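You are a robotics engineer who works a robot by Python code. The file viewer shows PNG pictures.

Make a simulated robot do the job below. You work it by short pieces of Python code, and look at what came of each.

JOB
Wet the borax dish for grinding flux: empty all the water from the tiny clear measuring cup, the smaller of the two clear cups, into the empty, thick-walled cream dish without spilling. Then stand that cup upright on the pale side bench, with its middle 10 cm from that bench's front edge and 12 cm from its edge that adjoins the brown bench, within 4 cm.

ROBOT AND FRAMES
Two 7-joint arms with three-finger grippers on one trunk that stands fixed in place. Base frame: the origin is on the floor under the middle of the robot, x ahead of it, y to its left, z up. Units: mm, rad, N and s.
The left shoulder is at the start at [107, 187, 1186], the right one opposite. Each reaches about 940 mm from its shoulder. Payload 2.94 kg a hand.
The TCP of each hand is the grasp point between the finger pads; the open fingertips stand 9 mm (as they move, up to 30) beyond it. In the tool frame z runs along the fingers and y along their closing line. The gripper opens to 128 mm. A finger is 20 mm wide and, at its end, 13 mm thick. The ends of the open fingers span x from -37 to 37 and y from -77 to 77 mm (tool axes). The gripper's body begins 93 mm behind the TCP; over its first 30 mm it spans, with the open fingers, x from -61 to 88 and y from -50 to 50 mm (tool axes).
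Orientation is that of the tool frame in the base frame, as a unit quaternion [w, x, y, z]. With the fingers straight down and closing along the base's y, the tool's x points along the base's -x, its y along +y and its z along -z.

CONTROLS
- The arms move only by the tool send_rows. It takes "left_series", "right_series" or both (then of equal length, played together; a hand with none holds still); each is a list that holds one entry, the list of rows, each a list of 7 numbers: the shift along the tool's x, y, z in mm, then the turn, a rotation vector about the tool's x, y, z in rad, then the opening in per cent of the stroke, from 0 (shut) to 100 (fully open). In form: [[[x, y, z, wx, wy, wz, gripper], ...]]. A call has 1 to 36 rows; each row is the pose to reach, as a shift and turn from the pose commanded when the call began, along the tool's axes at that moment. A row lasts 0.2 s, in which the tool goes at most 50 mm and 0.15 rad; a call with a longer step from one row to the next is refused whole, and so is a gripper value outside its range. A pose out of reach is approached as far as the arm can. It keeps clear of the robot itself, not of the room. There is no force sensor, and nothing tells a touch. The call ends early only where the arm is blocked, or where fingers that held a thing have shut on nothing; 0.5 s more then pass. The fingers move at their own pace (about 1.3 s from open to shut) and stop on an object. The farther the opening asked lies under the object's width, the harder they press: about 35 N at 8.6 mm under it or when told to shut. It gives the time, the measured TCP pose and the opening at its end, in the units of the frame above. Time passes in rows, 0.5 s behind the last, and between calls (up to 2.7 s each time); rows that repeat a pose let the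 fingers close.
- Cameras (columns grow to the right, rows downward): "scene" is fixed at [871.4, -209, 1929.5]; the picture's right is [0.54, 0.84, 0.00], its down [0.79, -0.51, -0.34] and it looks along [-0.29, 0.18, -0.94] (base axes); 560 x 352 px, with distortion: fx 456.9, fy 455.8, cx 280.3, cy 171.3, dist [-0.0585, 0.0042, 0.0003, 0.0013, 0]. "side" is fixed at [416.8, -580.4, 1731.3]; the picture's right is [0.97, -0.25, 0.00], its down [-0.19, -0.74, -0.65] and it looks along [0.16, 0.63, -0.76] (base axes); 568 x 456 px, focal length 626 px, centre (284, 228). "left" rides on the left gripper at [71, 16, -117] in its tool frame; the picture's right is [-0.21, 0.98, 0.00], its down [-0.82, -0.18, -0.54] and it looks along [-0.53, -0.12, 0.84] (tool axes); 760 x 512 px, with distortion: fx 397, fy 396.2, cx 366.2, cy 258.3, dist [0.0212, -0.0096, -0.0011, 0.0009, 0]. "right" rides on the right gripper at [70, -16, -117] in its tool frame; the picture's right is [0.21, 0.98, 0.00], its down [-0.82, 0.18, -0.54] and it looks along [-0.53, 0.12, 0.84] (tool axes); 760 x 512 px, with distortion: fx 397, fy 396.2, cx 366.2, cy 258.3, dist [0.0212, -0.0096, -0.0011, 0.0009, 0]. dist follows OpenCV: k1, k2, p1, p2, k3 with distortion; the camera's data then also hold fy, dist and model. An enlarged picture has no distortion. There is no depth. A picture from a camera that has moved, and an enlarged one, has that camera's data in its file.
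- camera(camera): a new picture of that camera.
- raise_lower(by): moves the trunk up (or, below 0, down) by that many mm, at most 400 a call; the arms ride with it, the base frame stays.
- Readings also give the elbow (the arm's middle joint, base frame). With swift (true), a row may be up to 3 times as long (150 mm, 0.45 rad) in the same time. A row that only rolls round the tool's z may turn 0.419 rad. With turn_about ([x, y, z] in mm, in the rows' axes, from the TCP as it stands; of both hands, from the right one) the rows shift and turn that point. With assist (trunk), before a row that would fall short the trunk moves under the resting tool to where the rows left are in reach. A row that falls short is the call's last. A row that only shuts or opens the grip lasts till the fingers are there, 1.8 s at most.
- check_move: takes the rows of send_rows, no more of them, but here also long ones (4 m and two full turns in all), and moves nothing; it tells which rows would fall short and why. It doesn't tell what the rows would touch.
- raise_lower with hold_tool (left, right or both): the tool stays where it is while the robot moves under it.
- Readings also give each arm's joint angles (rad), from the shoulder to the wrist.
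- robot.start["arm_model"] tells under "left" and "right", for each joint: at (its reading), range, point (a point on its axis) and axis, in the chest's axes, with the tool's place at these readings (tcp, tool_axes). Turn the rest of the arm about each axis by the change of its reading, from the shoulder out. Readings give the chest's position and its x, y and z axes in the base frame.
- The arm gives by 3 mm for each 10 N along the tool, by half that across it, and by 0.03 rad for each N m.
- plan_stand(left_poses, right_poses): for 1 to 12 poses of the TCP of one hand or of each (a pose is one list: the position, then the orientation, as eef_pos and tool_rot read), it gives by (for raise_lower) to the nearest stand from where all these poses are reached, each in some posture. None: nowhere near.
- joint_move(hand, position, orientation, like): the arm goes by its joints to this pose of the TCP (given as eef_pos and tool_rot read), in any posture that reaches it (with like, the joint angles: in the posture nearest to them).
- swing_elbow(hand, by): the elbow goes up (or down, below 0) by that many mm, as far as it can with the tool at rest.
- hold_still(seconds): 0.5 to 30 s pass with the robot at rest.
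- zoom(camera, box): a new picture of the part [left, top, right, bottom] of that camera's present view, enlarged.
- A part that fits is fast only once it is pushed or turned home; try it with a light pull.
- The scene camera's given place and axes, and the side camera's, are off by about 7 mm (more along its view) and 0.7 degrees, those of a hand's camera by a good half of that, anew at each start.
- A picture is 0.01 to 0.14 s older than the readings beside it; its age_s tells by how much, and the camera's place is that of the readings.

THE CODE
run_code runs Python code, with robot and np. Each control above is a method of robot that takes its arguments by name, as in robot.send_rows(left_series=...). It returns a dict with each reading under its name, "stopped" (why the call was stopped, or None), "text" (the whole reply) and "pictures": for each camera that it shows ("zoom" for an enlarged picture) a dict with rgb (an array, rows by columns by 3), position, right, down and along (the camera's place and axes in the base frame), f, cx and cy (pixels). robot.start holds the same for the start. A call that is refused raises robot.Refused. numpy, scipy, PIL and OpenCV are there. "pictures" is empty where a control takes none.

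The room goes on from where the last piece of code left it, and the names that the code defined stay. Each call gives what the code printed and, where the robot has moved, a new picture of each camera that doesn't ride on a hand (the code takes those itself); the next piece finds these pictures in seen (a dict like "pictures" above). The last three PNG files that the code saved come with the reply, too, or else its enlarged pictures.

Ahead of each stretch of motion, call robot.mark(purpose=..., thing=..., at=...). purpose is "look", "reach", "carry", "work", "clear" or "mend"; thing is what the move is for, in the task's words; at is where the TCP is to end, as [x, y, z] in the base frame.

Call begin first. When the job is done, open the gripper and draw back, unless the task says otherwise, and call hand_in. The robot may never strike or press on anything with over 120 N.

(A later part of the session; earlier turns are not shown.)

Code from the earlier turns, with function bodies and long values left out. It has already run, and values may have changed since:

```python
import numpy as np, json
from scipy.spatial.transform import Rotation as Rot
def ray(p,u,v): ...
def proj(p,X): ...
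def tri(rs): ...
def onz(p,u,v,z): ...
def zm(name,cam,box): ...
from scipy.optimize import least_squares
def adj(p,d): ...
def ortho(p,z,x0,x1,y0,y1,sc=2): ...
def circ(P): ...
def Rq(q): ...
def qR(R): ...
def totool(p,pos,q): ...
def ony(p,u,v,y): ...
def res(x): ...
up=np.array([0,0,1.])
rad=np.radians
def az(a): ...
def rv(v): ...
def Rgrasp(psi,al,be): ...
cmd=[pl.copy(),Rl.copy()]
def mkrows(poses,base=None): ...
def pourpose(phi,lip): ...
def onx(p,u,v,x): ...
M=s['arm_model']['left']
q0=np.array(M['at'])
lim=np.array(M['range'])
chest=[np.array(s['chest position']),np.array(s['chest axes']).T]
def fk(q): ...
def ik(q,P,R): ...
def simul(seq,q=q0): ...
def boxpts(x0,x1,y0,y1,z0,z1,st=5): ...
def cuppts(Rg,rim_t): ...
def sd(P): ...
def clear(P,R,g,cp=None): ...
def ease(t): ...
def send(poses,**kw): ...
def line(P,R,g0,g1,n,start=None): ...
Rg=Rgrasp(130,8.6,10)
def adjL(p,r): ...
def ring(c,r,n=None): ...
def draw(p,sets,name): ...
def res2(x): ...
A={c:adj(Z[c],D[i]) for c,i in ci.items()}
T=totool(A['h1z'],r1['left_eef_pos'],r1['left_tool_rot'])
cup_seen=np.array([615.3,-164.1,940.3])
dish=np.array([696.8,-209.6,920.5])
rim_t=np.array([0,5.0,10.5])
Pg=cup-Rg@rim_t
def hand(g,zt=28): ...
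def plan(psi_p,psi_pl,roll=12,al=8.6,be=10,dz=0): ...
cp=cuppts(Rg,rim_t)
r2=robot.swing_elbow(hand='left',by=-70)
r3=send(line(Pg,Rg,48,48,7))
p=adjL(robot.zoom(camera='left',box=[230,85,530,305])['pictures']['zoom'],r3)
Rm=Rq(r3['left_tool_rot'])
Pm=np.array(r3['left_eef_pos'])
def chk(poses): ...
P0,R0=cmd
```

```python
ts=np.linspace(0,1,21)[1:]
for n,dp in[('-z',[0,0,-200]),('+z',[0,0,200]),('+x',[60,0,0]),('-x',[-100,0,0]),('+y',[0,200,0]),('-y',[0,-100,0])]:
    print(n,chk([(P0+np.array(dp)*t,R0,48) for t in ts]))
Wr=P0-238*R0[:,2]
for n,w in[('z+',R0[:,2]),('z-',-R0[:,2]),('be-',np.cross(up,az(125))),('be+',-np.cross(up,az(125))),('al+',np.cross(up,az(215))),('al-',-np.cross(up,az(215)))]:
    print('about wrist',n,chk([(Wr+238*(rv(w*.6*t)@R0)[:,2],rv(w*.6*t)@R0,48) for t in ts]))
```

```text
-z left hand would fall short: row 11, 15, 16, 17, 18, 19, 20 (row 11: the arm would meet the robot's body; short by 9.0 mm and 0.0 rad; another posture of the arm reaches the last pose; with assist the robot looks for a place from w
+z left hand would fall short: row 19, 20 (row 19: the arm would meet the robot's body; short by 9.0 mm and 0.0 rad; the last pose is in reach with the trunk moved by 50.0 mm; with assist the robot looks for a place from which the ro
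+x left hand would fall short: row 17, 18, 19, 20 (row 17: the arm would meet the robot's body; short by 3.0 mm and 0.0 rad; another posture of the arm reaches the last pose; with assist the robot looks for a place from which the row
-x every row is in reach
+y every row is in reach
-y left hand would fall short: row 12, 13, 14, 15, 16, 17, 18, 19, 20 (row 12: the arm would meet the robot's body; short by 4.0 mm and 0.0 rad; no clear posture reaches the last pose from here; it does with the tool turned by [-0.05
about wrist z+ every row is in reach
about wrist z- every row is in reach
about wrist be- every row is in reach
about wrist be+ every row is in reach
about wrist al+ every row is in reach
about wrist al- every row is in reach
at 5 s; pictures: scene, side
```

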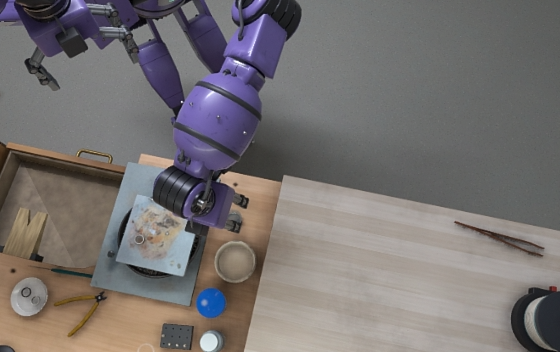

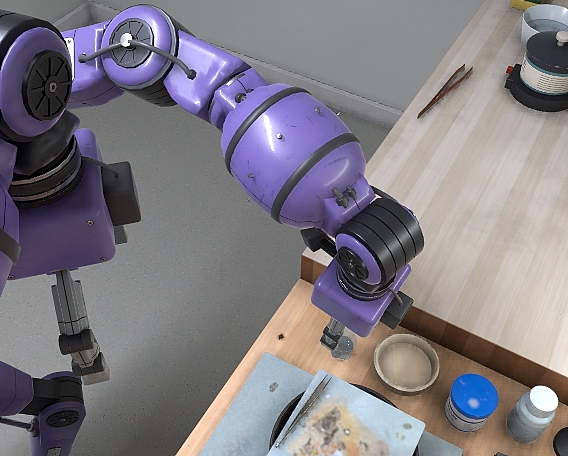

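```python
import re
Sh=np.array([107,187,1186.])
def wp(a,e,dist=688):
    W=Sh+dist*(az(a)*np.cos(rad(e))+up*np.sin(rad(e)))
    R=rv(np.cross(up,az(a))*rad(-e-25))@rv(up*rad(a+45))@R0
    return (W+238*R[:,2],R,48)
for a in(-40,-30,-20,-10,0,15,35):
    els=np.arange(24,-44,-2)
    t=chk([wp(a,20,640)]+[wp(a,e) for e in els])
    m=re.search(r'row ([\d, ]+)\(',t)
    print(a,[int(els[int(i)-2]) for i in m.group(1).split(',')] if m else None,t[t.find('('):][:90])
```

```text
-40 [8, 2, 0, -2, -4, -6, -8, -10, -12, -14, -16, -18, -20, -22, -24, -26, -28, -30, -32, -34, -36, -38, -40, -42] (row 10: the arm would meet the robot's body; short by 27.0 mm and 0.035 rad; another post
-30 [24, 10, 2, 0, -2, -4, -6, -8, -10, -12, -14, -16, -18, -20, -22, -24, -26, -28, -30, -32, -34, -36, -38, -40, -42] (row 2: the arm would meet the robot's body; short by 29.0 mm and 0.017 rad; another postu
-20 [10, 4, 2, 0, -2, -4, -6, -8, -10, -12, -14, -16, -18, -20, -22, -24, -26, -28, -30, -32, -34, -36, -38, -40, -42] (row 9: the arm would meet the robot's body; short by 18.0 mm and 0.017 rad; another postu
-10 [10, 8, 6, 4, 2, 0, -2, -4, -6, -8, -10, -12, -14, -16, -18, -20, -22, -24, -26, -28, -30, -32, -34, -36, -38, -40, -42] (row 9: the arm would meet the robot's body; short by 27.0 mm and 0.035 rad; another postu
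0 [14, 10, 8, 6, 4, 2, 0, -2, -4, -6, -8, -10, -12, -14, -16, -18, -20, -22, -24, -26, -28, -30, -32, -34, -36, -38, -40, -42] (row 7: the arm would meet the robot's body; short by 9.0 mm and 0.017 rad; another postu
15 [14, 12, 10, 8, 6, 4, 2, 0, -2, -4, -6, -8, -10, -12, -14, -16, -18, -20, -22, -24, -26, -28, -30, -32, -34, -36, -38, -40, -42] (row 7: the arm would meet the robot's body; short by 18.0 mm and 0.017 rad; another p
35 [14, 12, 10, 8, 6, 4, 2, 0, -2, -4, -6, -8, -10, -12, -14, -16, -18, -20, -22, -24, -26, -28, -30, -32, -34, -36, -38, -40, -42] (row 7: the arm would meet the robot's body; short by 17.0 mm and 0.017 rad; another p
at 5 s; pictures: scene, side
```

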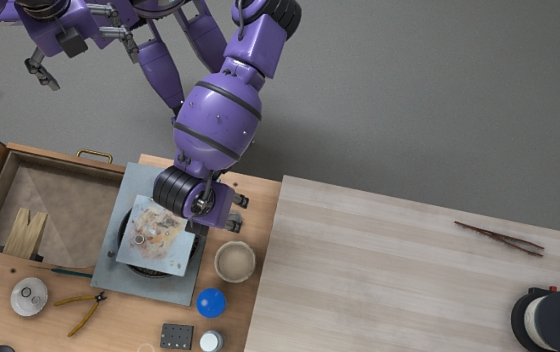

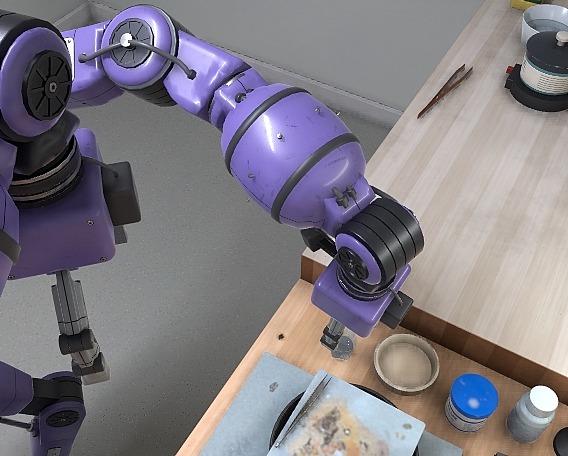

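```python
robot.mark(purpose='reach',thing='tiny clear measuring cup',at=[float(v) for v in Pg])
r4=robot.raise_lower(by=-100,hold_tool='left');print(r4['text'])
cmd[0]=np.array(r4['left_eef_pos']);cmd[1]=Rq(r4['left_tool_rot'])
chest[:]=[np.array(r4['chest position']),np.array(r4['chest axes']).T]
for a in[(118,100,18),(120,100,12),(122,100,18),(122,120,18)]:
    print(a,chk(plan(*a)))
simul(plan(120,100,18),np.array(r4['left_joint angles']))
p=adjL(robot.zoom(camera='left',box=[230,85,530,305])['pictures']['zoom'],r4);A['h4z']=p
draw(p,[(ring(cup_seen,20.1),(255,0,0))],'h4z.png')
```

```text
clock: 6.4
left_eef_pos: [609.7, -170.8, 1006.9]
left_tool_rot: [-0.047, 0.418, 0.902, 0.102]
left_width: 47.9
left_joint angles: [2.646, 0.286, -1.854, 0.956, 2.154, -1.623, 0.215]
left_elbow: [430.4, 58.2, 1268.3]
left hand out of reach, approached as far as the arm can: row 1
right_eef_pos: [331.8, -245.8, 1204.0]
right_tool_rot: [0.001, 0.0, 1.0, 0.0]
right_width: 128.1
right_joint angles: [0.852, 2.162, 0.599, 2.054, -0.637, 1.925, -2.135]
right_elbow: [154.2, -494.1, 1303.1]
trunk travel left (down, up): [-314.0, 233.0]
chest position: [72.0, -0.5, 1112.7]
chest axes: [[0.8308, 0.0, -0.5566], [0.0, 1.0, -0.0001], [0.5566, 0.0, 0.8308]]
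(118, 100, 18) left hand would fall short: row 20, 25 (row 20: the arm would meet the robot's body; short by 3.0 mm and 0.122 rad; another posture of the arm reaches the last pose; with assist the robot looks for a place from which the rows are 
(120, 100, 12) left hand would fall short: row 10, 21, 25 (row 10: the arm would meet the robot's body; short by 2.0 mm and 0.087 rad; another posture of the arm reaches the last pose; with assist the robot looks for a place from which the rows 
(122, 100, 18) left hand would fall short: row 11, 12, 21, 25 (row 11: the arm would meet the robot's body; short by 2.0 mm and 0.105 rad; another posture of the arm reaches the last pose; with assist the robot looks for a place from which the r
(122, 120, 18) left hand would fall short: row 11, 12, 21, 25 (row 11: the arm would meet the robot's body; short by 2.0 mm and 0.105 rad; the last pose is in reach with the trunk moved by -50.0 mm; with assist the robot looks for a place from w
1 [ 2.58  0.28 -1.89  1.02  2.12 -1.53  0.25] elbow [ 442.   62. 1246.] wrist [ 611. -222. 1182.] 0.0001
2 [ 2.63  0.29 -1.86  0.98  2.14 -1.6   0.22] elbow [ 434.   62. 1265.] wrist [ 611. -222. 1227.] 0.0
3 [ 2.58  0.22 -1.85  0.78  1.98 -1.3   0.03] elbow [ 435.   40. 1239.] wrist [ 639. -228. 1221.] 0.0
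4 [ 2.63  0.36 -1.9   1.11  1.86 -1.04  0.27] elbow [ 440.   85. 1269.] wrist [ 608. -200. 1203.] 0.0
5 [ 2.67  0.42 -1.97  1.3   1.72 -0.86  0.48] elbow [ 438.  107. 1286.] wrist [ 584. -179. 1183.] 0.0
6 [ 2.7   0.46 -2.04  1.44  1.53 -0.72  0.73] elbow [ 434.  118. 1300.] wrist [ 565. -162. 1164.] 0.0
7 [ 2.72  0.48 -2.08  1.54  1.29 -0.65  0.99] elbow [ 432.  125. 1306.] wrist [ 550. -148. 1146.] 0.0002
8 [ 2.7   0.51 -2.07  1.63  1.01 -0.67  1.24] elbow [ 437.  137. 1300.] wrist [ 536. -135. 1127.] 0.0001
9 [ 2.64  0.54 -2.03  1.7   0.75 -0.74  1.43] elbow [ 447.  153. 1284.] wrist [ 523. -124. 1107.] 0.0001
10 [ 2.57  0.57 -1.99  1.75  0.53 -0.83  1.56] elbow [ 457.  167. 1265.] wrist [ 512. -114. 1086.] 0.0001
11 [ 2.51  0.59 -1.97  1.8   0.35 -0.92  1.66] elbow [ 465.  177. 1244.] wrist [ 503. -106. 1065.] 0.0001
12 [ 2.45  0.6  -1.95  1.83  0.18 -1.    1.74] elbow [ 472.  185. 1225.] wrist [ 495.  -99. 1044.] 0.0001
13 [ 2.41  0.61 -1.93  1.85  0.05 -1.08  1.8 ] elbow [ 475.  191. 1212.] wrist [ 490.  -94. 1032.] 0.0
14 [ 2.38  0.62 -1.92  1.86 -0.08 -1.15  1.86] elbow [ 478.  195. 1200.] wrist [ 486.  -91. 1021.] 0.0
15 [ 2.34  0.61 -1.92  1.86 -0.21 -1.23  1.91] elbow [ 480.  197. 1186.] wrist [ 484.  -89. 1007.] 0.0
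16 [ 2.41  0.63 -1.91  1.87 -0.04 -1.14  1.84] elbow [ 475.  198. 1213.] wrist [ 486.  -91. 1039.] 0.0001
17 [ 2.48  0.64 -1.92  1.86  0.14 -1.04  1.76] elbow [ 467.  196. 1239.] wrist [ 490.  -95. 1070.] 0.0001
18 [ 2.56  0.64 -1.93  1.84  0.34 -0.94  1.67] elbow [ 457.  190. 1266.] wrist [ 497. -101. 1101.] 0.0001
19 [ 2.64  0.62 -1.97  1.79  0.57 -0.83  1.54] elbow [ 445.  180. 1292.] wrist [ 507. -110. 1130.] 0.0002
20 [ 2.72  0.59 -2.01  1.72  0.83 -0.73  1.38] elbow [ 432.  165. 1315.] wrist [ 519. -121. 1157.] 0.0002
21 [ 2.78  0.55 -2.06  1.63  1.14 -0.65  1.13] elbow [ 420.  147. 1332.] wrist [ 533. -133. 1182.] 0.0
22 [ 2.79  0.51 -2.04  1.5   1.5  -0.7   0.78] elbow [ 418.  133. 1331.] wrist [ 552. -150. 1208.] 0.0
23 [ 2.75  0.47 -1.96  1.35  1.73 -0.84  0.5 ] elbow [ 424.  121. 1317.] wrist [ 573. -169. 1229.] 0.0
24 [ 2.69  0.36 -1.88  1.06  1.93 -1.11  0.2 ] elbow [ 430.   84. 1290.] wrist [ 608. -200. 1253.] 0.0
25 [ 2.58  0.04 -1.85  0.35  2.05 -1.54 -0.21] elbow [ 409.  -16. 1219.] wrist [ 654. -242. 1269.] 0.0001
26 [ 2.58  0.56 -1.9   0.88  1.99 -1.57 -0.64] elbow [ 455.  159. 1269.] wrist [ 718.  -51. 1269.] 0.0
27 [ 2.55  0.57 -1.91  0.93  1.98 -1.51 -0.61] elbow [ 459.  164. 1258.] wrist [ 718.  -51. 1239.] 0.0
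28 [ 2.63  0.53 -1.89  0.77  2.01 -1.66 -0.71] elbow [ 447.  146. 1283.] wrist [ 718.  -51. 1319.] 0.0
at 6 s; pictures: scene, side, h4z.png
```

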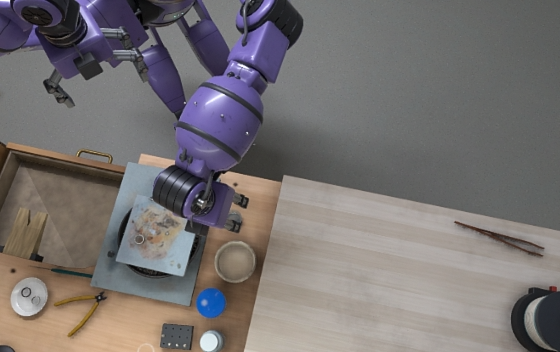

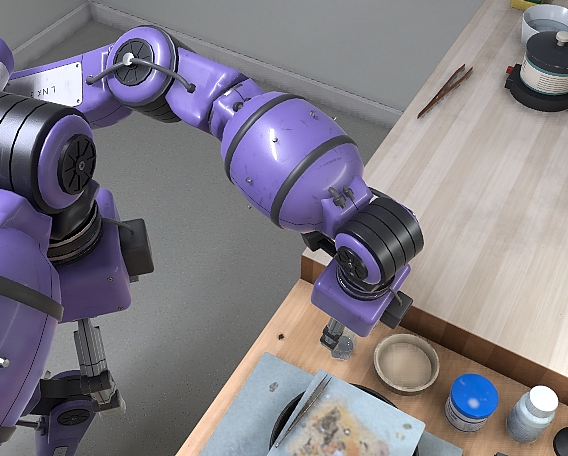

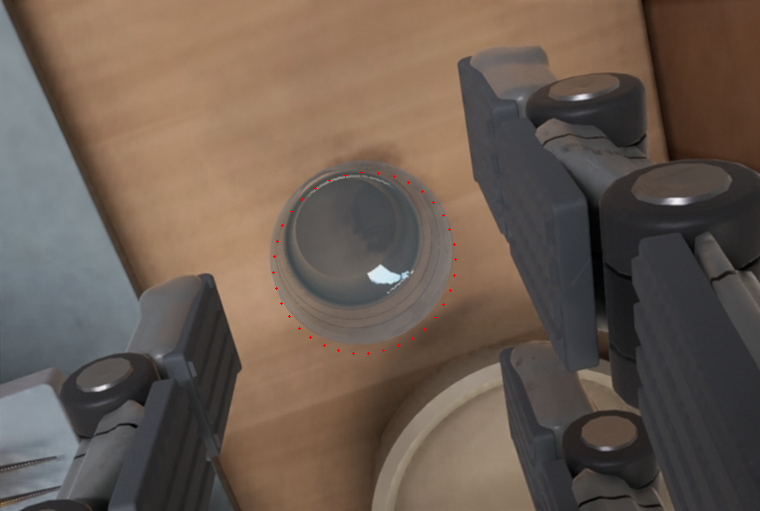

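```python
q4=np.array(r4['left_joint angles']);Pf,Rf,pts,axs=fk(q4);print(Pf-cmd[0],pts[1])
def chkf(poses):return robot.check_move(left_series=[mkrows(poses)])['text']
def fails(t):
    m=re.search(r'row ([\d, ]+)\(',t);return [int(i) for i in m.group(1).split(',')] if m else []
def qp(q):
    P,R=fk(np.array(q))[:2];return (P,R,48)
qa=np.array([2.6,.7,-1.6,.6,1.6,-1.2,.2])
for j4 in(.3,):
  for js in(np.linspace(2.6,2.94,35)[:34],np.linspace(2.6,2.26,35)[:34]):
    t=chkf([qp((q4+qa)/2),qp(qa)]+[qp([j,.7,-1.6,j4,1.6,-1.2,.2]) for j in js])
    print([round(float(js[i-3]),2) if i>2 else -i for i in fails(t)],t[t.find('('):][:150])
# pure joint moves from the present posture
for j in range(7):
    for sg in(-1,1):
        dq=np.zeros(7);dq[j]=sg*.015
        t=chkf([(lambda a:(a[0]-Pf+cmd[0],a[1]@Rf.T@cmd[1],48))(qp(q4+dq*i)) for i in range(1,25)])
        print(j+1,sg,[round(float((q4+dq*i)[j]),2) for i in fails(t)],t[t.find('('):][:70])
```

```text
[ 0.9245 -0.4842  0.8866] [ 118.7502  186.0923 1128.0299]
[] h
[2.56, 2.51, 2.5, 2.49, 2.48, 2.47, 2.46, 2.45, 2.44, 2.43, 2.42, 2.41, 2.4, 2.39, 2.38, 2.37, 2.36, 2.35, 2.34, 2.33, 2.32, 2.31, 2.3, 2.29, 2.28, 2.27] (row 7: the arm would meet the robot's body; short by 8.0 mm and 0.017 rad; another posture of the arm reaches the last pose; with assist the robot lo
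1 -1 [2.45, 2.35, 2.33, 2.32, 2.3, 2.29] (row 13: the arm would meet the robot's body; short by 8.0 mm and 0.01
1 1 [2.71, 2.99, 3.01] (row 4: the arm would meet the robot's body; short by 8.0 mm and 0.017
2 -1 [-0.03, -0.04, -0.06, -0.07] (row 21: the arm would meet the robot's body; short by 3.0 mm and 0.0 
2 1 [] h
3 -1 [] h
3 1 [] h
4 -1 [] h
4 1 [] h
5 -1 [] h
5 1 [] h
6 -1 [] h
6 1 [] h
7 -1 [] h
7 1 [] h
at 6 s; pictures: scene, side
```

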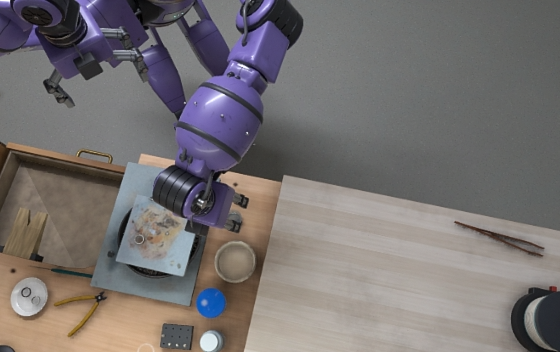

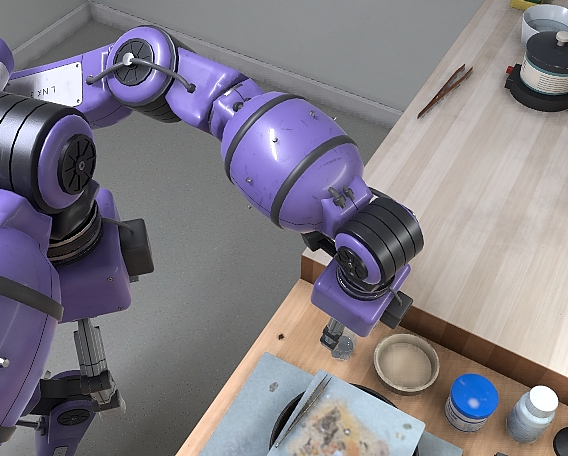

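```python
for j2 in(.1,.2,.3,.4,.5,.6,.8):
    out=[]
    for js in(np.linspace(2.6,2.94,35)[:34],np.linspace(2.6,2.26,35)[:34]):
        qa=np.array([2.6,j2,-1.6,.3,1.6,-1.2,.2])
        t=chkf([qp((q4+qa)/2),qp(qa)]+[qp([j,j2,-1.6,.3,1.6,-1.2,.2]) for j in js])
        out.append([round(float(js[i-3]),2) if i>2 else -i for i in fails(t)][:7])
    print(j2,out)
```

```text
0.1 [[2.71, 2.77, 2.78, 2.79, 2.8, 2.81, 2.82], [2.56, 2.51, 2.5, 2.49, 2.48, 2.47, 2.46]]
0.2 [[2.68, 2.76, 2.77, 2.78, 2.79, 2.8, 2.81], [2.57, 2.52, 2.51, 2.5, 2.49, 2.48, 2.47]]
0.3 [[2.66, 2.7, 2.71, 2.72, 2.73, 2.74, 2.75], [2.57, 2.53, 2.52, 2.51, 2.5, 2.49, 2.48]]
0.4 [[2.65, 2.7, 2.71, 2.72, 2.73, 2.74, 2.75], [2.57, 2.5, 2.49, 2.48, 2.47, 2.46, 2.45]]
0.5 [[2.68, 2.72, 2.73, 2.74, 2.75, 2.76, 2.77], [2.57, 2.51, 2.5, 2.49, 2.48, 2.47, 2.46]]
0.6 [[2.78, 2.79, 2.8, 2.81, 2.82, 2.83, 2.84], [2.57, 2.51, 2.5, 2.49, 2.48, 2.47, 2.46]]
0.8 [[], [2.56, 2.51, 2.5, 2.49, 2.48, 2.47, 2.46]]
at 6 s; pictures: scene, side
```

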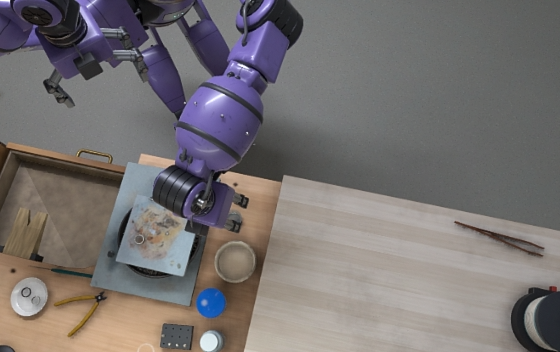

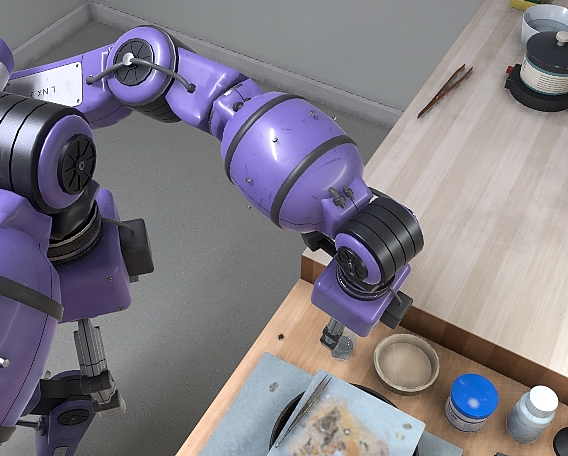

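```python
for j1 in np.arange(2.56,2.1,-.03):
    qa=np.array([2.6,.5,-1.6,.3,1.6,-1.2,.2])
    t=chkf([qp((q4+qa)/2),qp(qa),qp([2.6,.5,-1.6,.12,1.6,-1.2,.2]),qp([j1,.5,-1.6,.12,1.6,-1.2,.2])])
    print(round(j1,2),t[27:190])
for j2 in(1.0,1.3):
    js=np.linspace(2.6,2.1,33);qa=np.array([2.6,j2,-1.6,.3,1.6,-1.2,.2])
    t=chkf([qp((q4+qa)/2),qp(qa)]+[qp([j,j2,-1.6,.3,1.6,-1.2,.2]) for j in js])
    print(j2,[round(float(js[i-3]),2) if i>2 else -i for i in fails(t)][:9])
```

```text
2.56  row 4 (row 4: the arm would meet the robot's body; short by 10.0 mm and 0.017 rad; the last pose is in reach with the trunk moved by 50.0 mm; with assist the robo
2.53  row 4 (row 4: the arm would meet the robot's body; short by 38.0 mm and 0.052 rad; the last pose is in reach with the trunk moved by 50.0 mm; with assist the robo
2.5  row 4 (row 4: the arm would meet the robot's body; short by 62.0 mm and 0.087 rad; the last pose is in reach with the trunk moved by 50.0 mm; with assist the robo
2.47  row 4 (row 4: the arm would meet the robot's body; short by 83.0 mm and 0.105 rad; the last pose is in reach with the trunk moved by 50.0 mm; with assist the robo
2.44  row 4 (row 4: the arm would meet the robot's body; short by 110.0 mm and 0.14 rad; the last pose is in reach with the trunk moved by 50.0 mm; with assist the robo
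2.41  row 4 (row 4: the arm would meet the robot's body; short by 138.0 mm and 0.175 rad; the last pose is in reach with the trunk moved by 50.0 mm; with assist the rob
2.38  row 4 (row 4: the arm would meet the robot's body; short by 136.0 mm and 0.175 rad; another posture of the arm reaches the last pose; with assist the robot looks 
2.35  row 4 (row 4: the arm would meet the robot's body; short by 145.0 mm and 0.175 rad; another posture of the arm reaches the last pose; with assist the robot looks 
2.32  row 4 (row 4: the arm would meet the robot's body; short by 162.0 mm and 0.209 rad; another posture of the arm reaches the last pose; with assist the robot looks 
2.29  row 4 (row 4: the arm would meet the robot's body; short by 171.0 mm and 0.209 rad; another posture of the arm reaches the last pose; with assist the robot looks 
2.26  row 4 (row 4: the arm would meet the robot's body; short by 188.0 mm and 0.227 rad; another posture of the arm reaches the last pose; with assist the robot looks 
2.23  row 4 (row 4: the arm would meet the robot's body; short by 197.0 mm and 0.262 rad; another posture of the arm reaches the last pose; with assist the robot looks 
2.2  row 4 (row 4: the arm would meet the robot's body; short by 213.0 mm and 0.279 rad; another posture of the arm reaches the last pose; with assist the robot looks 
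2.17  row 4 (row 4: the arm would meet the robot's body; short by 221.0 mm and 0.279 rad; another posture of the arm reaches the last pose; with assist the robot looks 
2.14  row 4 (row 4: the arm would meet the robot's body; short by 237.0 mm and 0.297 rad; another posture of the arm reaches the last pose; with assist the robot looks 
2.11  row 4 (row 4: the arm would meet the robot's body; short by 246.0 mm and 0.314 rad; another posture of the arm reaches the last pose; with assist the robot looks 
1.0 [2.55, 2.51, 2.49, 2.48, 2.46, 2.44, 2.43, 2.41, 2.4]
1.3 [2.55, 2.46, 2.44, 2.43, 2.41, 2.4, 2.38, 2.37, 2.35]
at 6 s; pictures: scene, side
```

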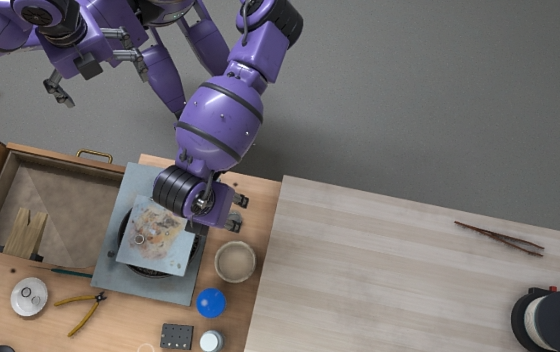

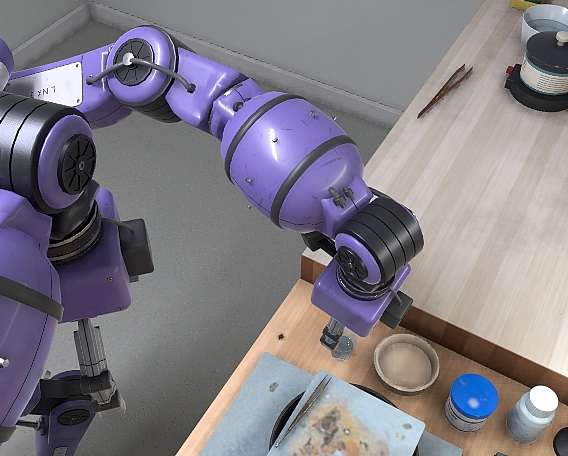

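```python
AX=np.array(M['axis']);AX/=np.linalg.norm(AX,axis=1)[:,None];PT=np.array(M['point']);TA=Rot.from_matrix(np.array(M['tool_axes']).T).as_matrix();TP=np.array(M['tcp'])
KK=[np.array([[0,-a[2],a[1]],[a[2],0,-a[0]],[-a[1],a[0],0]]) for a in AX];K2=[k@k for k in KK];I3=np.eye(3)
def fk(q):
    R=I3;t=np.zeros(3);pts=np.empty((7,3));axs=np.empty((7,3))
    for i in range(7):
        pts[i]=R@PT[i]+t;axs[i]=R@AX[i];a=q[i]-q0[i]
        R=R@(I3+np.sin(a)*KK[i]+(1-np.cos(a))*K2[i]);t=pts[i]-R@PT[i]
    c,Rc=chest
    return c+Rc@(R@TP+t),Rc@R@TA,pts@Rc.T+c,axs@Rc.T
def ik(q,P,R):
    q=q.copy()
    for it in range(40):
        p,r,pts,ax=fk(q);E=R@r.T
        e=np.r_[(P-p)/1000,.15*np.array([E[2,1]-E[1,2],E[0,2]-E[2,0],E[1,0]-E[0,1]])]
        if np.linalg.norm(e)<2e-4:break
        J=np.vstack([np.cross(ax,p-pts).T/1000,ax.T*.3])
        dq=J.T@np.linalg.solve(J@J.T+1e-5*np.eye(6),e);dq*=min(1,.1/abs(dq).max())
        q=np.clip(q+dq,lim[:,0],lim[:,1])
    return q,np.linalg.norm(e)
def track(seq,q,sub=2):
    P0,R0=fk(q)[:2];Q=[]
    for P,R,g in seq:
        w=Rot.from_matrix(R@R0.T).as_rotvec()
        for t in np.linspace(0,1,sub+1)[1:]: q,e=ik(q,P0+t*(P-P0),rv(w*t)@R0)
        P0,R0=P,R;Q.append(q)
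    return np.array(Q)
print(track([(cmd[0],cmd[1],48)],np.array(r3['left_joint angles']),10).round(3),q4)
for j2,jlo,jhi in((.1,2.56,2.71),(.2,2.57,2.68),(.3,2.57,2.66),(.4,2.57,2.65),(.5,2.57,2.68),(.6,2.57,2.78)):
    qa=np.array([2.6,j2,-1.6,.3,1.6,-1.2,.2])
    print(j2,[track([qp((q4+qa)/2),qp(qa),qp([j,j2,-1.6,.3,1.6,-1.2,.2])],q4,10)[-1,:3].round(3) for j in(jlo,jhi)])
```

```text
[[ 2.644  0.291 -1.85   0.966  2.151 -1.62   0.222]] [ 2.646  0.286 -1.854  0.956  2.154 -1.623  0.215]
0.1 [array([ 2.604,  0.091, -1.906]), array([ 2.753,  0.093, -1.896])]
0.2 [array([ 2.614,  0.191, -1.911]), array([ 2.723,  0.192, -1.904])]
0.3 [array([ 2.613,  0.291, -1.917]), array([ 2.703,  0.292, -1.911])]
0.4 [array([ 2.614,  0.391, -1.922]), array([ 2.693,  0.391, -1.917])]
0.5 [array([ 2.614,  0.491, -1.928]), array([ 2.724,  0.492, -1.921])]
0.6 [array([ 2.616,  0.59 , -1.933]), array([ 2.824,  0.592, -1.917])]
at 6 s; pictures: none, as the robot has not moved
```

```python
chest_old=[np.array(r3['chest position']),np.array(r3['chest axes']).T];chest_new=[np.array(r4['chest position']),np.array(r4['chest axes']).T]
def swivel(q,n=60,st=.03):
    P,R=fk(q)[:2];out=[q];prev=None
    for i in range(n):
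        p,r,pts,ax=fk(q);J=np.vstack([np.cross(ax,p-pts).T/1000,ax.T*.3]);v=np.linalg.svd(J)[2][-1]
        if prev is None: v=v*np.sign(v[0])
        elif v@prev<0:v=-v
        prev=v;q,e=ik(q+v*st,P,R);out.append(q)
    return np.array(out)
chest[:]=chest_old;q3=np.array(r3['left_joint angles']);P3=np.array(r3['left_eef_pos']);R3=Rq(r3['left_tool_rot'])
for dp in([0,0,-100],[0,0,-140],[0,0,-150],[48,0,0],[51,0,0],[0,-55,0],[0,-60,0],[0,0,180],[0,0,190]):
    q=track([(P3+dp,R3,48)],q3,10)[-1];S=swivel(q,80,.04);print(dp,q[:4].round(2),'max j1',S[S[:,0].argmax(),:3].round(2))
for a,e in((-40,8),(-40,4),(-20,6),(-10,12),(0,16),(0,12),(15,16),(35,16)):
    q=track([wp(a,20,640),wp(a,24),wp(a,e)],q3,10)[-1];S=swivel(q,80,.04);print(a,e,q[:4].round(2),'max j1',S[S[:,0].argmax(),:3].round(2))
chest[:]=chest_new
for st in(.004,.008):
    dq=np.zeros(7);dq[0]=-st
    t=chkf([(lambda a:(a[0]-Pf+cmd[0],a[1]@Rf.T@cmd[1],48))(qp(q4+dq*i)) for i in range(1,37)])
    print(st,[round(float((q4+dq*i)[0]),3) for i in fails(t)])
dq[0]=.003
t=chkf([(lambda a:(a[0]-Pf+cmd[0],a[1]@Rf.T@cmd[1],48))(qp(q4+dq*i)) for i in range(1,37)]);print([round(float((q4+dq*i)[0]),3) for i in fails(t)])
```

```text
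[0, 0, -100] [ 2.39  0.19 -1.94  0.96] max j1 [ 2.64 -0.02 -2.59]
[0, 0, -140] [ 2.33  0.16 -1.97  0.94] max j1 [ 2.56 -0.05 -2.59]
[0, 0, -150] [ 2.31  0.15 -1.97  0.93] max j1 [ 2.54 -0.04 -2.57]
[48, 0, 0] [ 2.44  0.12 -1.9   0.59] max j1 [ 2.6  -0.01 -2.59]
[51, 0, 0] [ 2.43  0.11 -1.9   0.55] max j1 [ 2.58 -0.02 -2.59]
[0, -55, 0] [ 2.48  0.03 -1.87  0.61] max j1 [ 2.66 -0.1  -2.57]
[0, -60, 0] [ 2.48  0.01 -1.87  0.56] max j1 [ 2.64 -0.12 -2.58]
[0, 0, 180] [ 2.69  0.18 -1.82  0.57] max j1 [ 2.86  0.06 -2.53]
[0, 0, 190] [ 2.7   0.16 -1.82  0.52] max j1 [ 2.85  0.06 -2.54]
-40 8 [ 2.51  0.1  -1.83  0.6 ] max j1 [ 2.69 -0.04 -2.59]
-40 4 [ 2.45  0.08 -1.86  0.6 ] max j1 [ 2.63 -0.06 -2.59]
-20 6 [ 2.38  0.41 -1.94  0.61] max j1 [ 2.52  0.29 -2.59]
-10 12 [ 2.44  0.6  -1.97  0.6 ] max j1 [ 2.57  0.49 -2.59]
0 16 [ 2.49  0.78 -2.01  0.6 ] max j1 [ 2.61  0.68 -2.59]
0 12 [ 2.42  0.77 -2.01  0.61] max j1 [ 2.54  0.66 -2.59]
15 16 [ 2.47  1.02 -2.1   0.6 ] max j1 [ 2.58  0.93 -2.59]
35 16 [ 2.51  1.34 -2.23  0.6 ] max j1 [ 2.61  1.28 -2.59]
0.004 []
0.008 []
[]
at 6 s; pictures: scene, side
```

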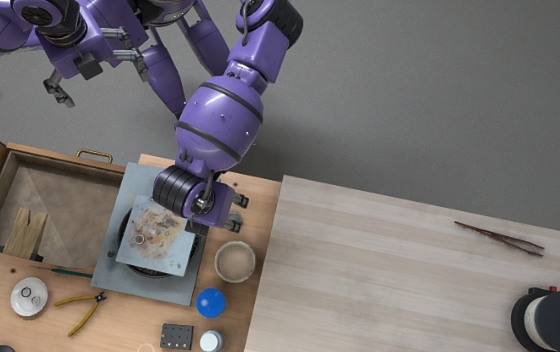

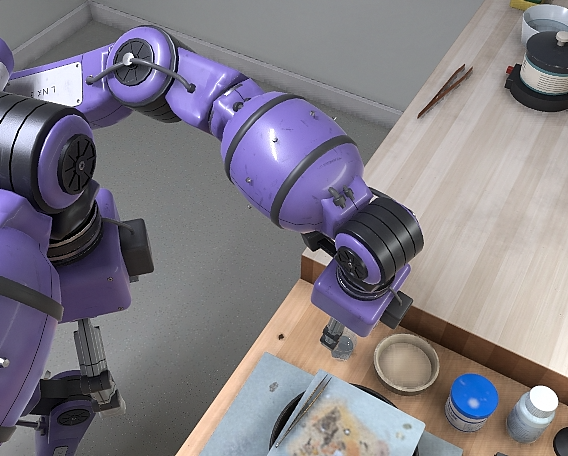

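```python
from scipy.interpolate import PchipInterpolator as PC
import time
def ppose(phi,azm,roll,z,off=(-7,0),Rg_=None):
    R1=rv(up*rad(azm-roll-130))@(Rg if Rg_ is None else Rg_);d=az(azm);k=np.cross(up,d);lt=rim_t+R1.T@(20*d)
    L=dish+off[0]*d+off[1]*az(azm-90);L[2]=z;R=rv(k*rad(phi))@R1
    return (L-R@lt,R,26)
H30=hand(30);H30['cup']=cp;HP=np.vstack([v[::3] for v in H30.values()])
phis=np.array([15,30,42,54,66,76,86,96.]);zlow=np.array([980,970,962,957,956,957,968,992.])
qg=track([(Pg,Rg,44),(Pg+35*up,Rg,28)],q4,6)[-1]
def mk(x):return [ppose(p,a,r,z) for p,a,r,z in zip(phis,x[:8],x[8:16],zlow+x[16:])]
def cost(x,lo=2.585,hi=2.645):
    sq=mk(x);Q=track(sq,qg,2)
    cl=np.array([min(sd(P+HP@R.T).values()) for P,R,g in sq])
    return np.r_[np.maximum(0,lo-Q[:,0])*300,np.maximum(0,Q[:,0]-hi)*300,np.maximum(0,14-cl)*2,x[16:]*np.array([.05,.1,.25,.3,.3,.25,.15,.08]),np.diff(np.r_[150,x[:8]])*.12,np.diff(x[:8],2)*.15,np.diff(x[8:16])*.15,(x[8:16]-21)*.1]
t0=time.time()
so=least_squares(cost,np.r_[np.linspace(130,160,8),[20]*8,[3]*8],bounds=(np.r_[[100]*8,[10]*8,[0]*8],np.r_[[200]*8,[32]*8,[60]*8]),diff_step=None,x_scale=5,max_nfev=25,jac=lambda x:np.array([(cost(x+e)-c0)/.5 for c0 in [cost(x)] for e in np.eye(24)*.5]).T)
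print(time.time()-t0,so.cost);print(so.x.reshape(3,8).round(0))
sq=mk(so.x);print(track(sq,qg,4).round(2))
for P,R,g in sq:print(clear(P,R,30,cp))
```

```text
4.83765983581543 41.60193308860283
[[117. 127. 133. 141. 149. 146. 147. 148.]
 [ 32.  32.  27.  11.  15.  23.  26.  32.]
 [ 26.   3.   0.   0.   2.   3.  16.  22.]]
[[ 2.58  0.28 -1.75  0.83  1.95 -1.31 -0.56]
 [ 2.6   0.44 -1.84  1.24  1.77 -0.96 -0.08]
 [ 2.65  0.49 -1.95  1.44  1.52 -0.76  0.44]
 [ 2.65  0.51 -1.98  1.56  1.18 -0.75  1.18]
 [ 2.63  0.47 -2.    1.67  0.79 -0.95  1.6 ]
 [ 2.6   0.48 -2.06  1.77  0.44 -1.06  1.73]
 [ 2.58  0.46 -2.07  1.81  0.26 -1.23  1.82]
 [ 2.58  0.42 -2.12  1.81  0.13 -1.4   1.85]]
{}
{'fing-jar': 19, 'cup-dish': 19, 'cup-jar': 13}
{'fing-dish': 21, 'fing-jar': 22, 'cup-dish': 14, 'cup-jar': 11}
{'fing-dish': 16, 'cup-dish': 16, 'cup-jar': 13}
{'fing-dish': 19, 'body-board': 14, 'cup-jar': 17}
{'body-board': 11, 'cup-jar': 19}
{'body-board': 11}
{'body-board': 14}
at 6 s; pictures: none, as the robot has not moved
```

```python
seq=line(Pg,Rg,48,48,7);print(chk(seq))
robot.mark(purpose='reach',thing='tiny clear measuring cup',at=[float(v) for v in Pg])
r5=send(seq)
def toolcam(p):
    o=dict(p)
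    for a in('position','right','down','along'):o[a]=T[a]
    o['position']=T['position']+[0,1,0];return o
p=toolcam(robot.zoom(camera='left',box=[230,85,530,305])['pictures']['zoom']);A['h5z']=p
at=Rg.T@up
draw(p,[(ring(rim_t,20.1,at),(255,0,0)),(ring(rim_t-41*at,13.8,at),(0,255,0))],'h5z.png')
zm('s5','side',[290,280,410,400]);
```

```text
every row is in reach
clock: 7.7
left_eef_pos: [610.7, -170.2, 987.6]
left_tool_rot: [-0.047, 0.418, 0.902, 0.102]
left_width: 47.9
left_joint angles: [2.615, 0.288, -1.847, 0.979, 2.124, -1.597, 0.232]
left_elbow: [435.6, 61.3, 1259.4]
right_eef_pos: [331.7, -245.8, 1203.9]
right_tool_rot: [0.001, 0.0, 1.0, 0.0]
right_width: 128.1
right_joint angles: [0.852, 2.162, 0.599, 2.054, -0.637, 1.925, -2.136]
right_elbow: [154.2, -494.1, 1303.1]
left joints allow a turn about the tool's z of: [0.175, -0.873]
trunk travel left (down, up): [-315.0, 232.0]
chest position: [71.8, -0.6, 1112.7]
chest axes: [[0.8309, 0.0, -0.5565], [0.0, 1.0, 0.0], [0.5565, 0.0, 0.8309]]
stopped in row 5 (left hand): the arm was blocked (arm near the robot's body); the commanded pose is now the measured one
err [-1.1876 -1.8595 37.6859] [-0.0033  0.0009  0.0049]
at 8 s; pictures: scene, side, h5z.png, s5.png
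```

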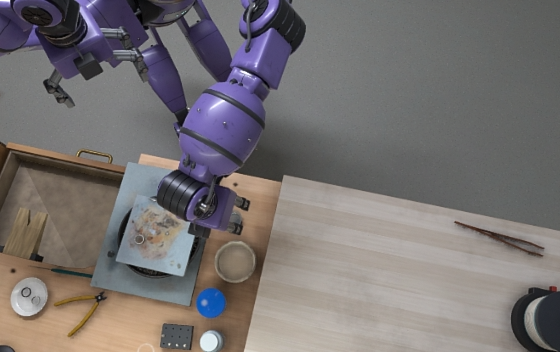

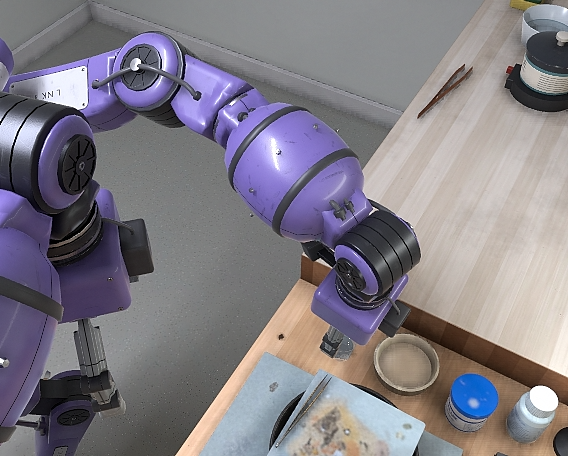

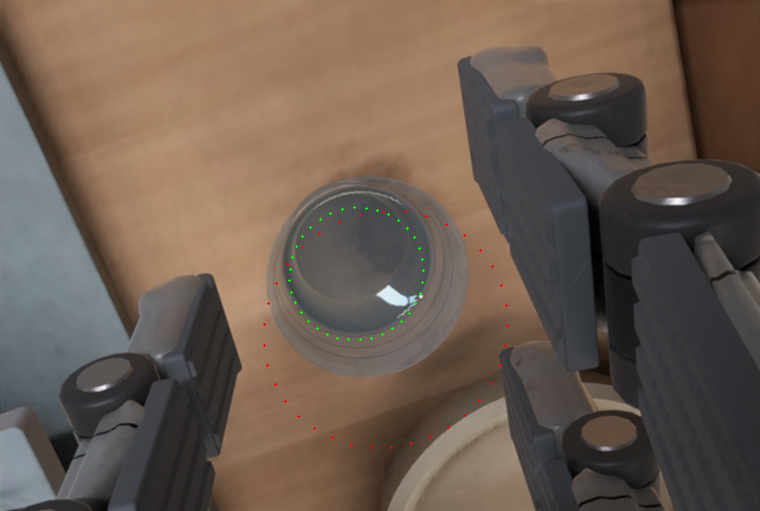

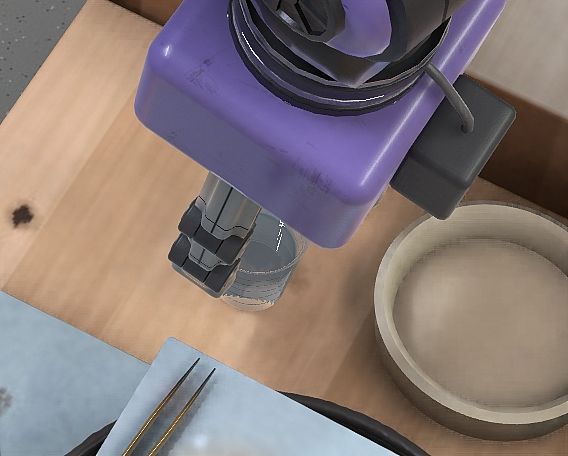

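```python
cmd[0]=np.array(r5['left_eef_pos']);cmd[1]=Rq(r5['left_tool_rot']);q5=np.array(r5['left_joint angles'])
for j2 in(.3,.5,.9):
    out=[]
    for js in(np.linspace(2.62,2.79,35)[:34],np.linspace(2.62,2.45,35)[:34]):
        qa=np.array([2.62,j2,-1.85,.3,2.1,-1.5,.2])
        t=chkf([qp((q5+qa)/2),qp(qa)]+[qp([j,*qa[1:]]) for j in js])
        out.append([round(float(js[i-3]),3) if i>2 else -i for i in fails(t)][:7])
    print(j2,out)
print(chkf(line(Pg,Rg,48,48,5)))
print(chkf(line(Pg,Rg,48,48,1)+[(Pg+35*up,Rg,28)]+mk(so.x)))
for j1 in(2.56,2.5,2.44,2.38,2.3,2.0,1.6):
  for j2 in(.3,1.2):
    P,R,g=qp([j1,j2,-1.6,.12,1.6,-1.2,.2]);print(j1,j2,robot.plan_stand(left_poses=[[*map(float,P),*qR(R)]])['text'])
```

```text
0.3 [[2.705, 2.775, 2.78, 2.785], [2.6, 2.56, 2.545, 2.54, 2.535, 2.53, 2.525]]
0.5 [[2.705, 2.735, 2.755, 2.76, 2.765, 2.77, 2.775], [2.605, 2.555, 2.55, 2.545, 2.54, 2.535, 2.53]]
0.9 [[], [2.61, 2.56, 2.555, 2.55, 2.545, 2.54, 2.535]]
every row is in reach
every row is in reach
2.56 0.3 by: None
2.56 1.2 by: None
2.5 0.3 by: None
2.5 1.2 by: None
2.44 0.3 by: None
2.44 1.2 by: None
2.38 0.3 by: None
2.38 1.2 by: None
2.3 0.3 by: None
2.3 1.2 by: None
2.0 0.3 by: -300.0
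2.0 1.2 by: None
1.6 0.3 by: -200.0
1.6 1.2 by: -200.0
at 8 s; pictures: scene, side
```

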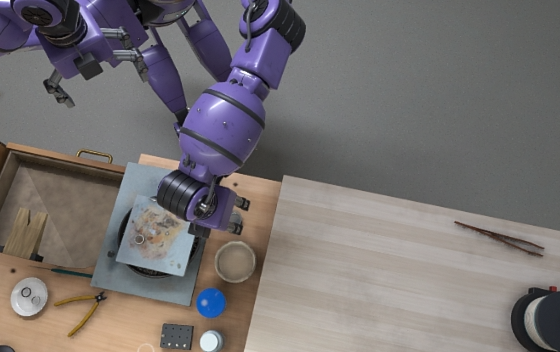

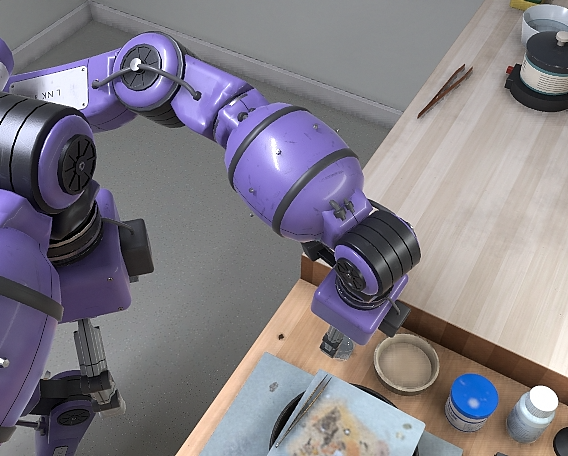

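```python
off=Pf-np.array(r4['left_eef_pos'])
print(track([(cmd[0]+off,Rf,48)],q4,5).round(3),q5)
P5,R5=fk(q5)[:2]
for a in(.175,.35,-.873,-1.047):print(a,track([(P5,R5@rv([0,0,a]),48)],q5,10).round(3))
chest[:]=chest_old;Pa,Ra=fk(q3)[:2]
for a in(-2.269,-2.443):print(a,track([(Pa,Ra@rv([0,0,a]),48)],q3,20).round(3))
chest[:]=chest_new
for j3 in(-1.75,-2.1):
  for j2 in(.25,.35,.42,.5,.55,.6,.65):
    js=np.arange(2.65,2.82,.005)[:34];qa=np.array([2.64,j2,j3,.3,2.1,-1.5,.2])
    sq=[qp((q5+qa)/2),qp(qa)]+[qp([j,*qa[1:]]) for j in js];f=fails(chkf(sq))
    print(j3,j2,f[:3],track(sq[:f[0]],q5,6)[-1,:4].round(3) if f else None)
```

```text
[[ 2.624  0.285 -1.864  0.976  2.143 -1.591  0.227]] [ 2.615  0.288 -1.847  0.979  2.124 -1.597  0.232]
0.175 [[ 2.605  0.291 -1.826  0.979  2.104 -1.607  0.063]]
0.35 [[ 2.596  0.293 -1.806  0.98   2.085 -1.616 -0.106]]
-0.873 [[ 2.666  0.269 -1.958  0.978  2.232 -1.546  1.069]]
-1.047 [[ 2.677  0.264 -1.981  0.977  2.255 -1.536  1.235]]
-2.269 [[ 2.647  0.172 -2.194  0.947  2.451 -1.407  2.371]]
-2.443 [[ 2.658  0.163 -2.222  0.946  2.481 -1.398  2.533]]
-1.75 0.25 [25, 26, 27] [ 2.763  0.249 -1.773  0.3  ]
-1.75 0.35 [9, 18, 19] [ 2.685  0.349 -1.783  0.3  ]
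-1.75 0.42 [8, 17, 18] [ 2.68   0.419 -1.787  0.3  ]
-1.75 0.5 [12, 18, 19] [ 2.7    0.499 -1.789  0.3  ]
-1.75 0.55 [17, 25, 27] [ 2.725  0.549 -1.79   0.3  ]
-1.75 0.6 [27, 33, 35] [ 2.775  0.599 -1.789  0.3  ]
-1.75 0.65 [] None
-2.1 0.25 [21, 34, 35] [ 2.722  0.26  -1.959  0.301]
-2.1 0.35 [18, 25, 26] [ 2.708  0.359 -1.964  0.301]
-2.1 0.42 [17, 25, 26] [ 2.704  0.429 -1.967  0.301]
-2.1 0.5 [20, 29, 32] [ 2.719  0.509 -1.969  0.301]
-2.1 0.55 [28] [ 2.759  0.559 -1.968  0.301]
-2.1 0.6 [] None
-2.1 0.65 [] None
at 8 s; pictures: scene, side
```

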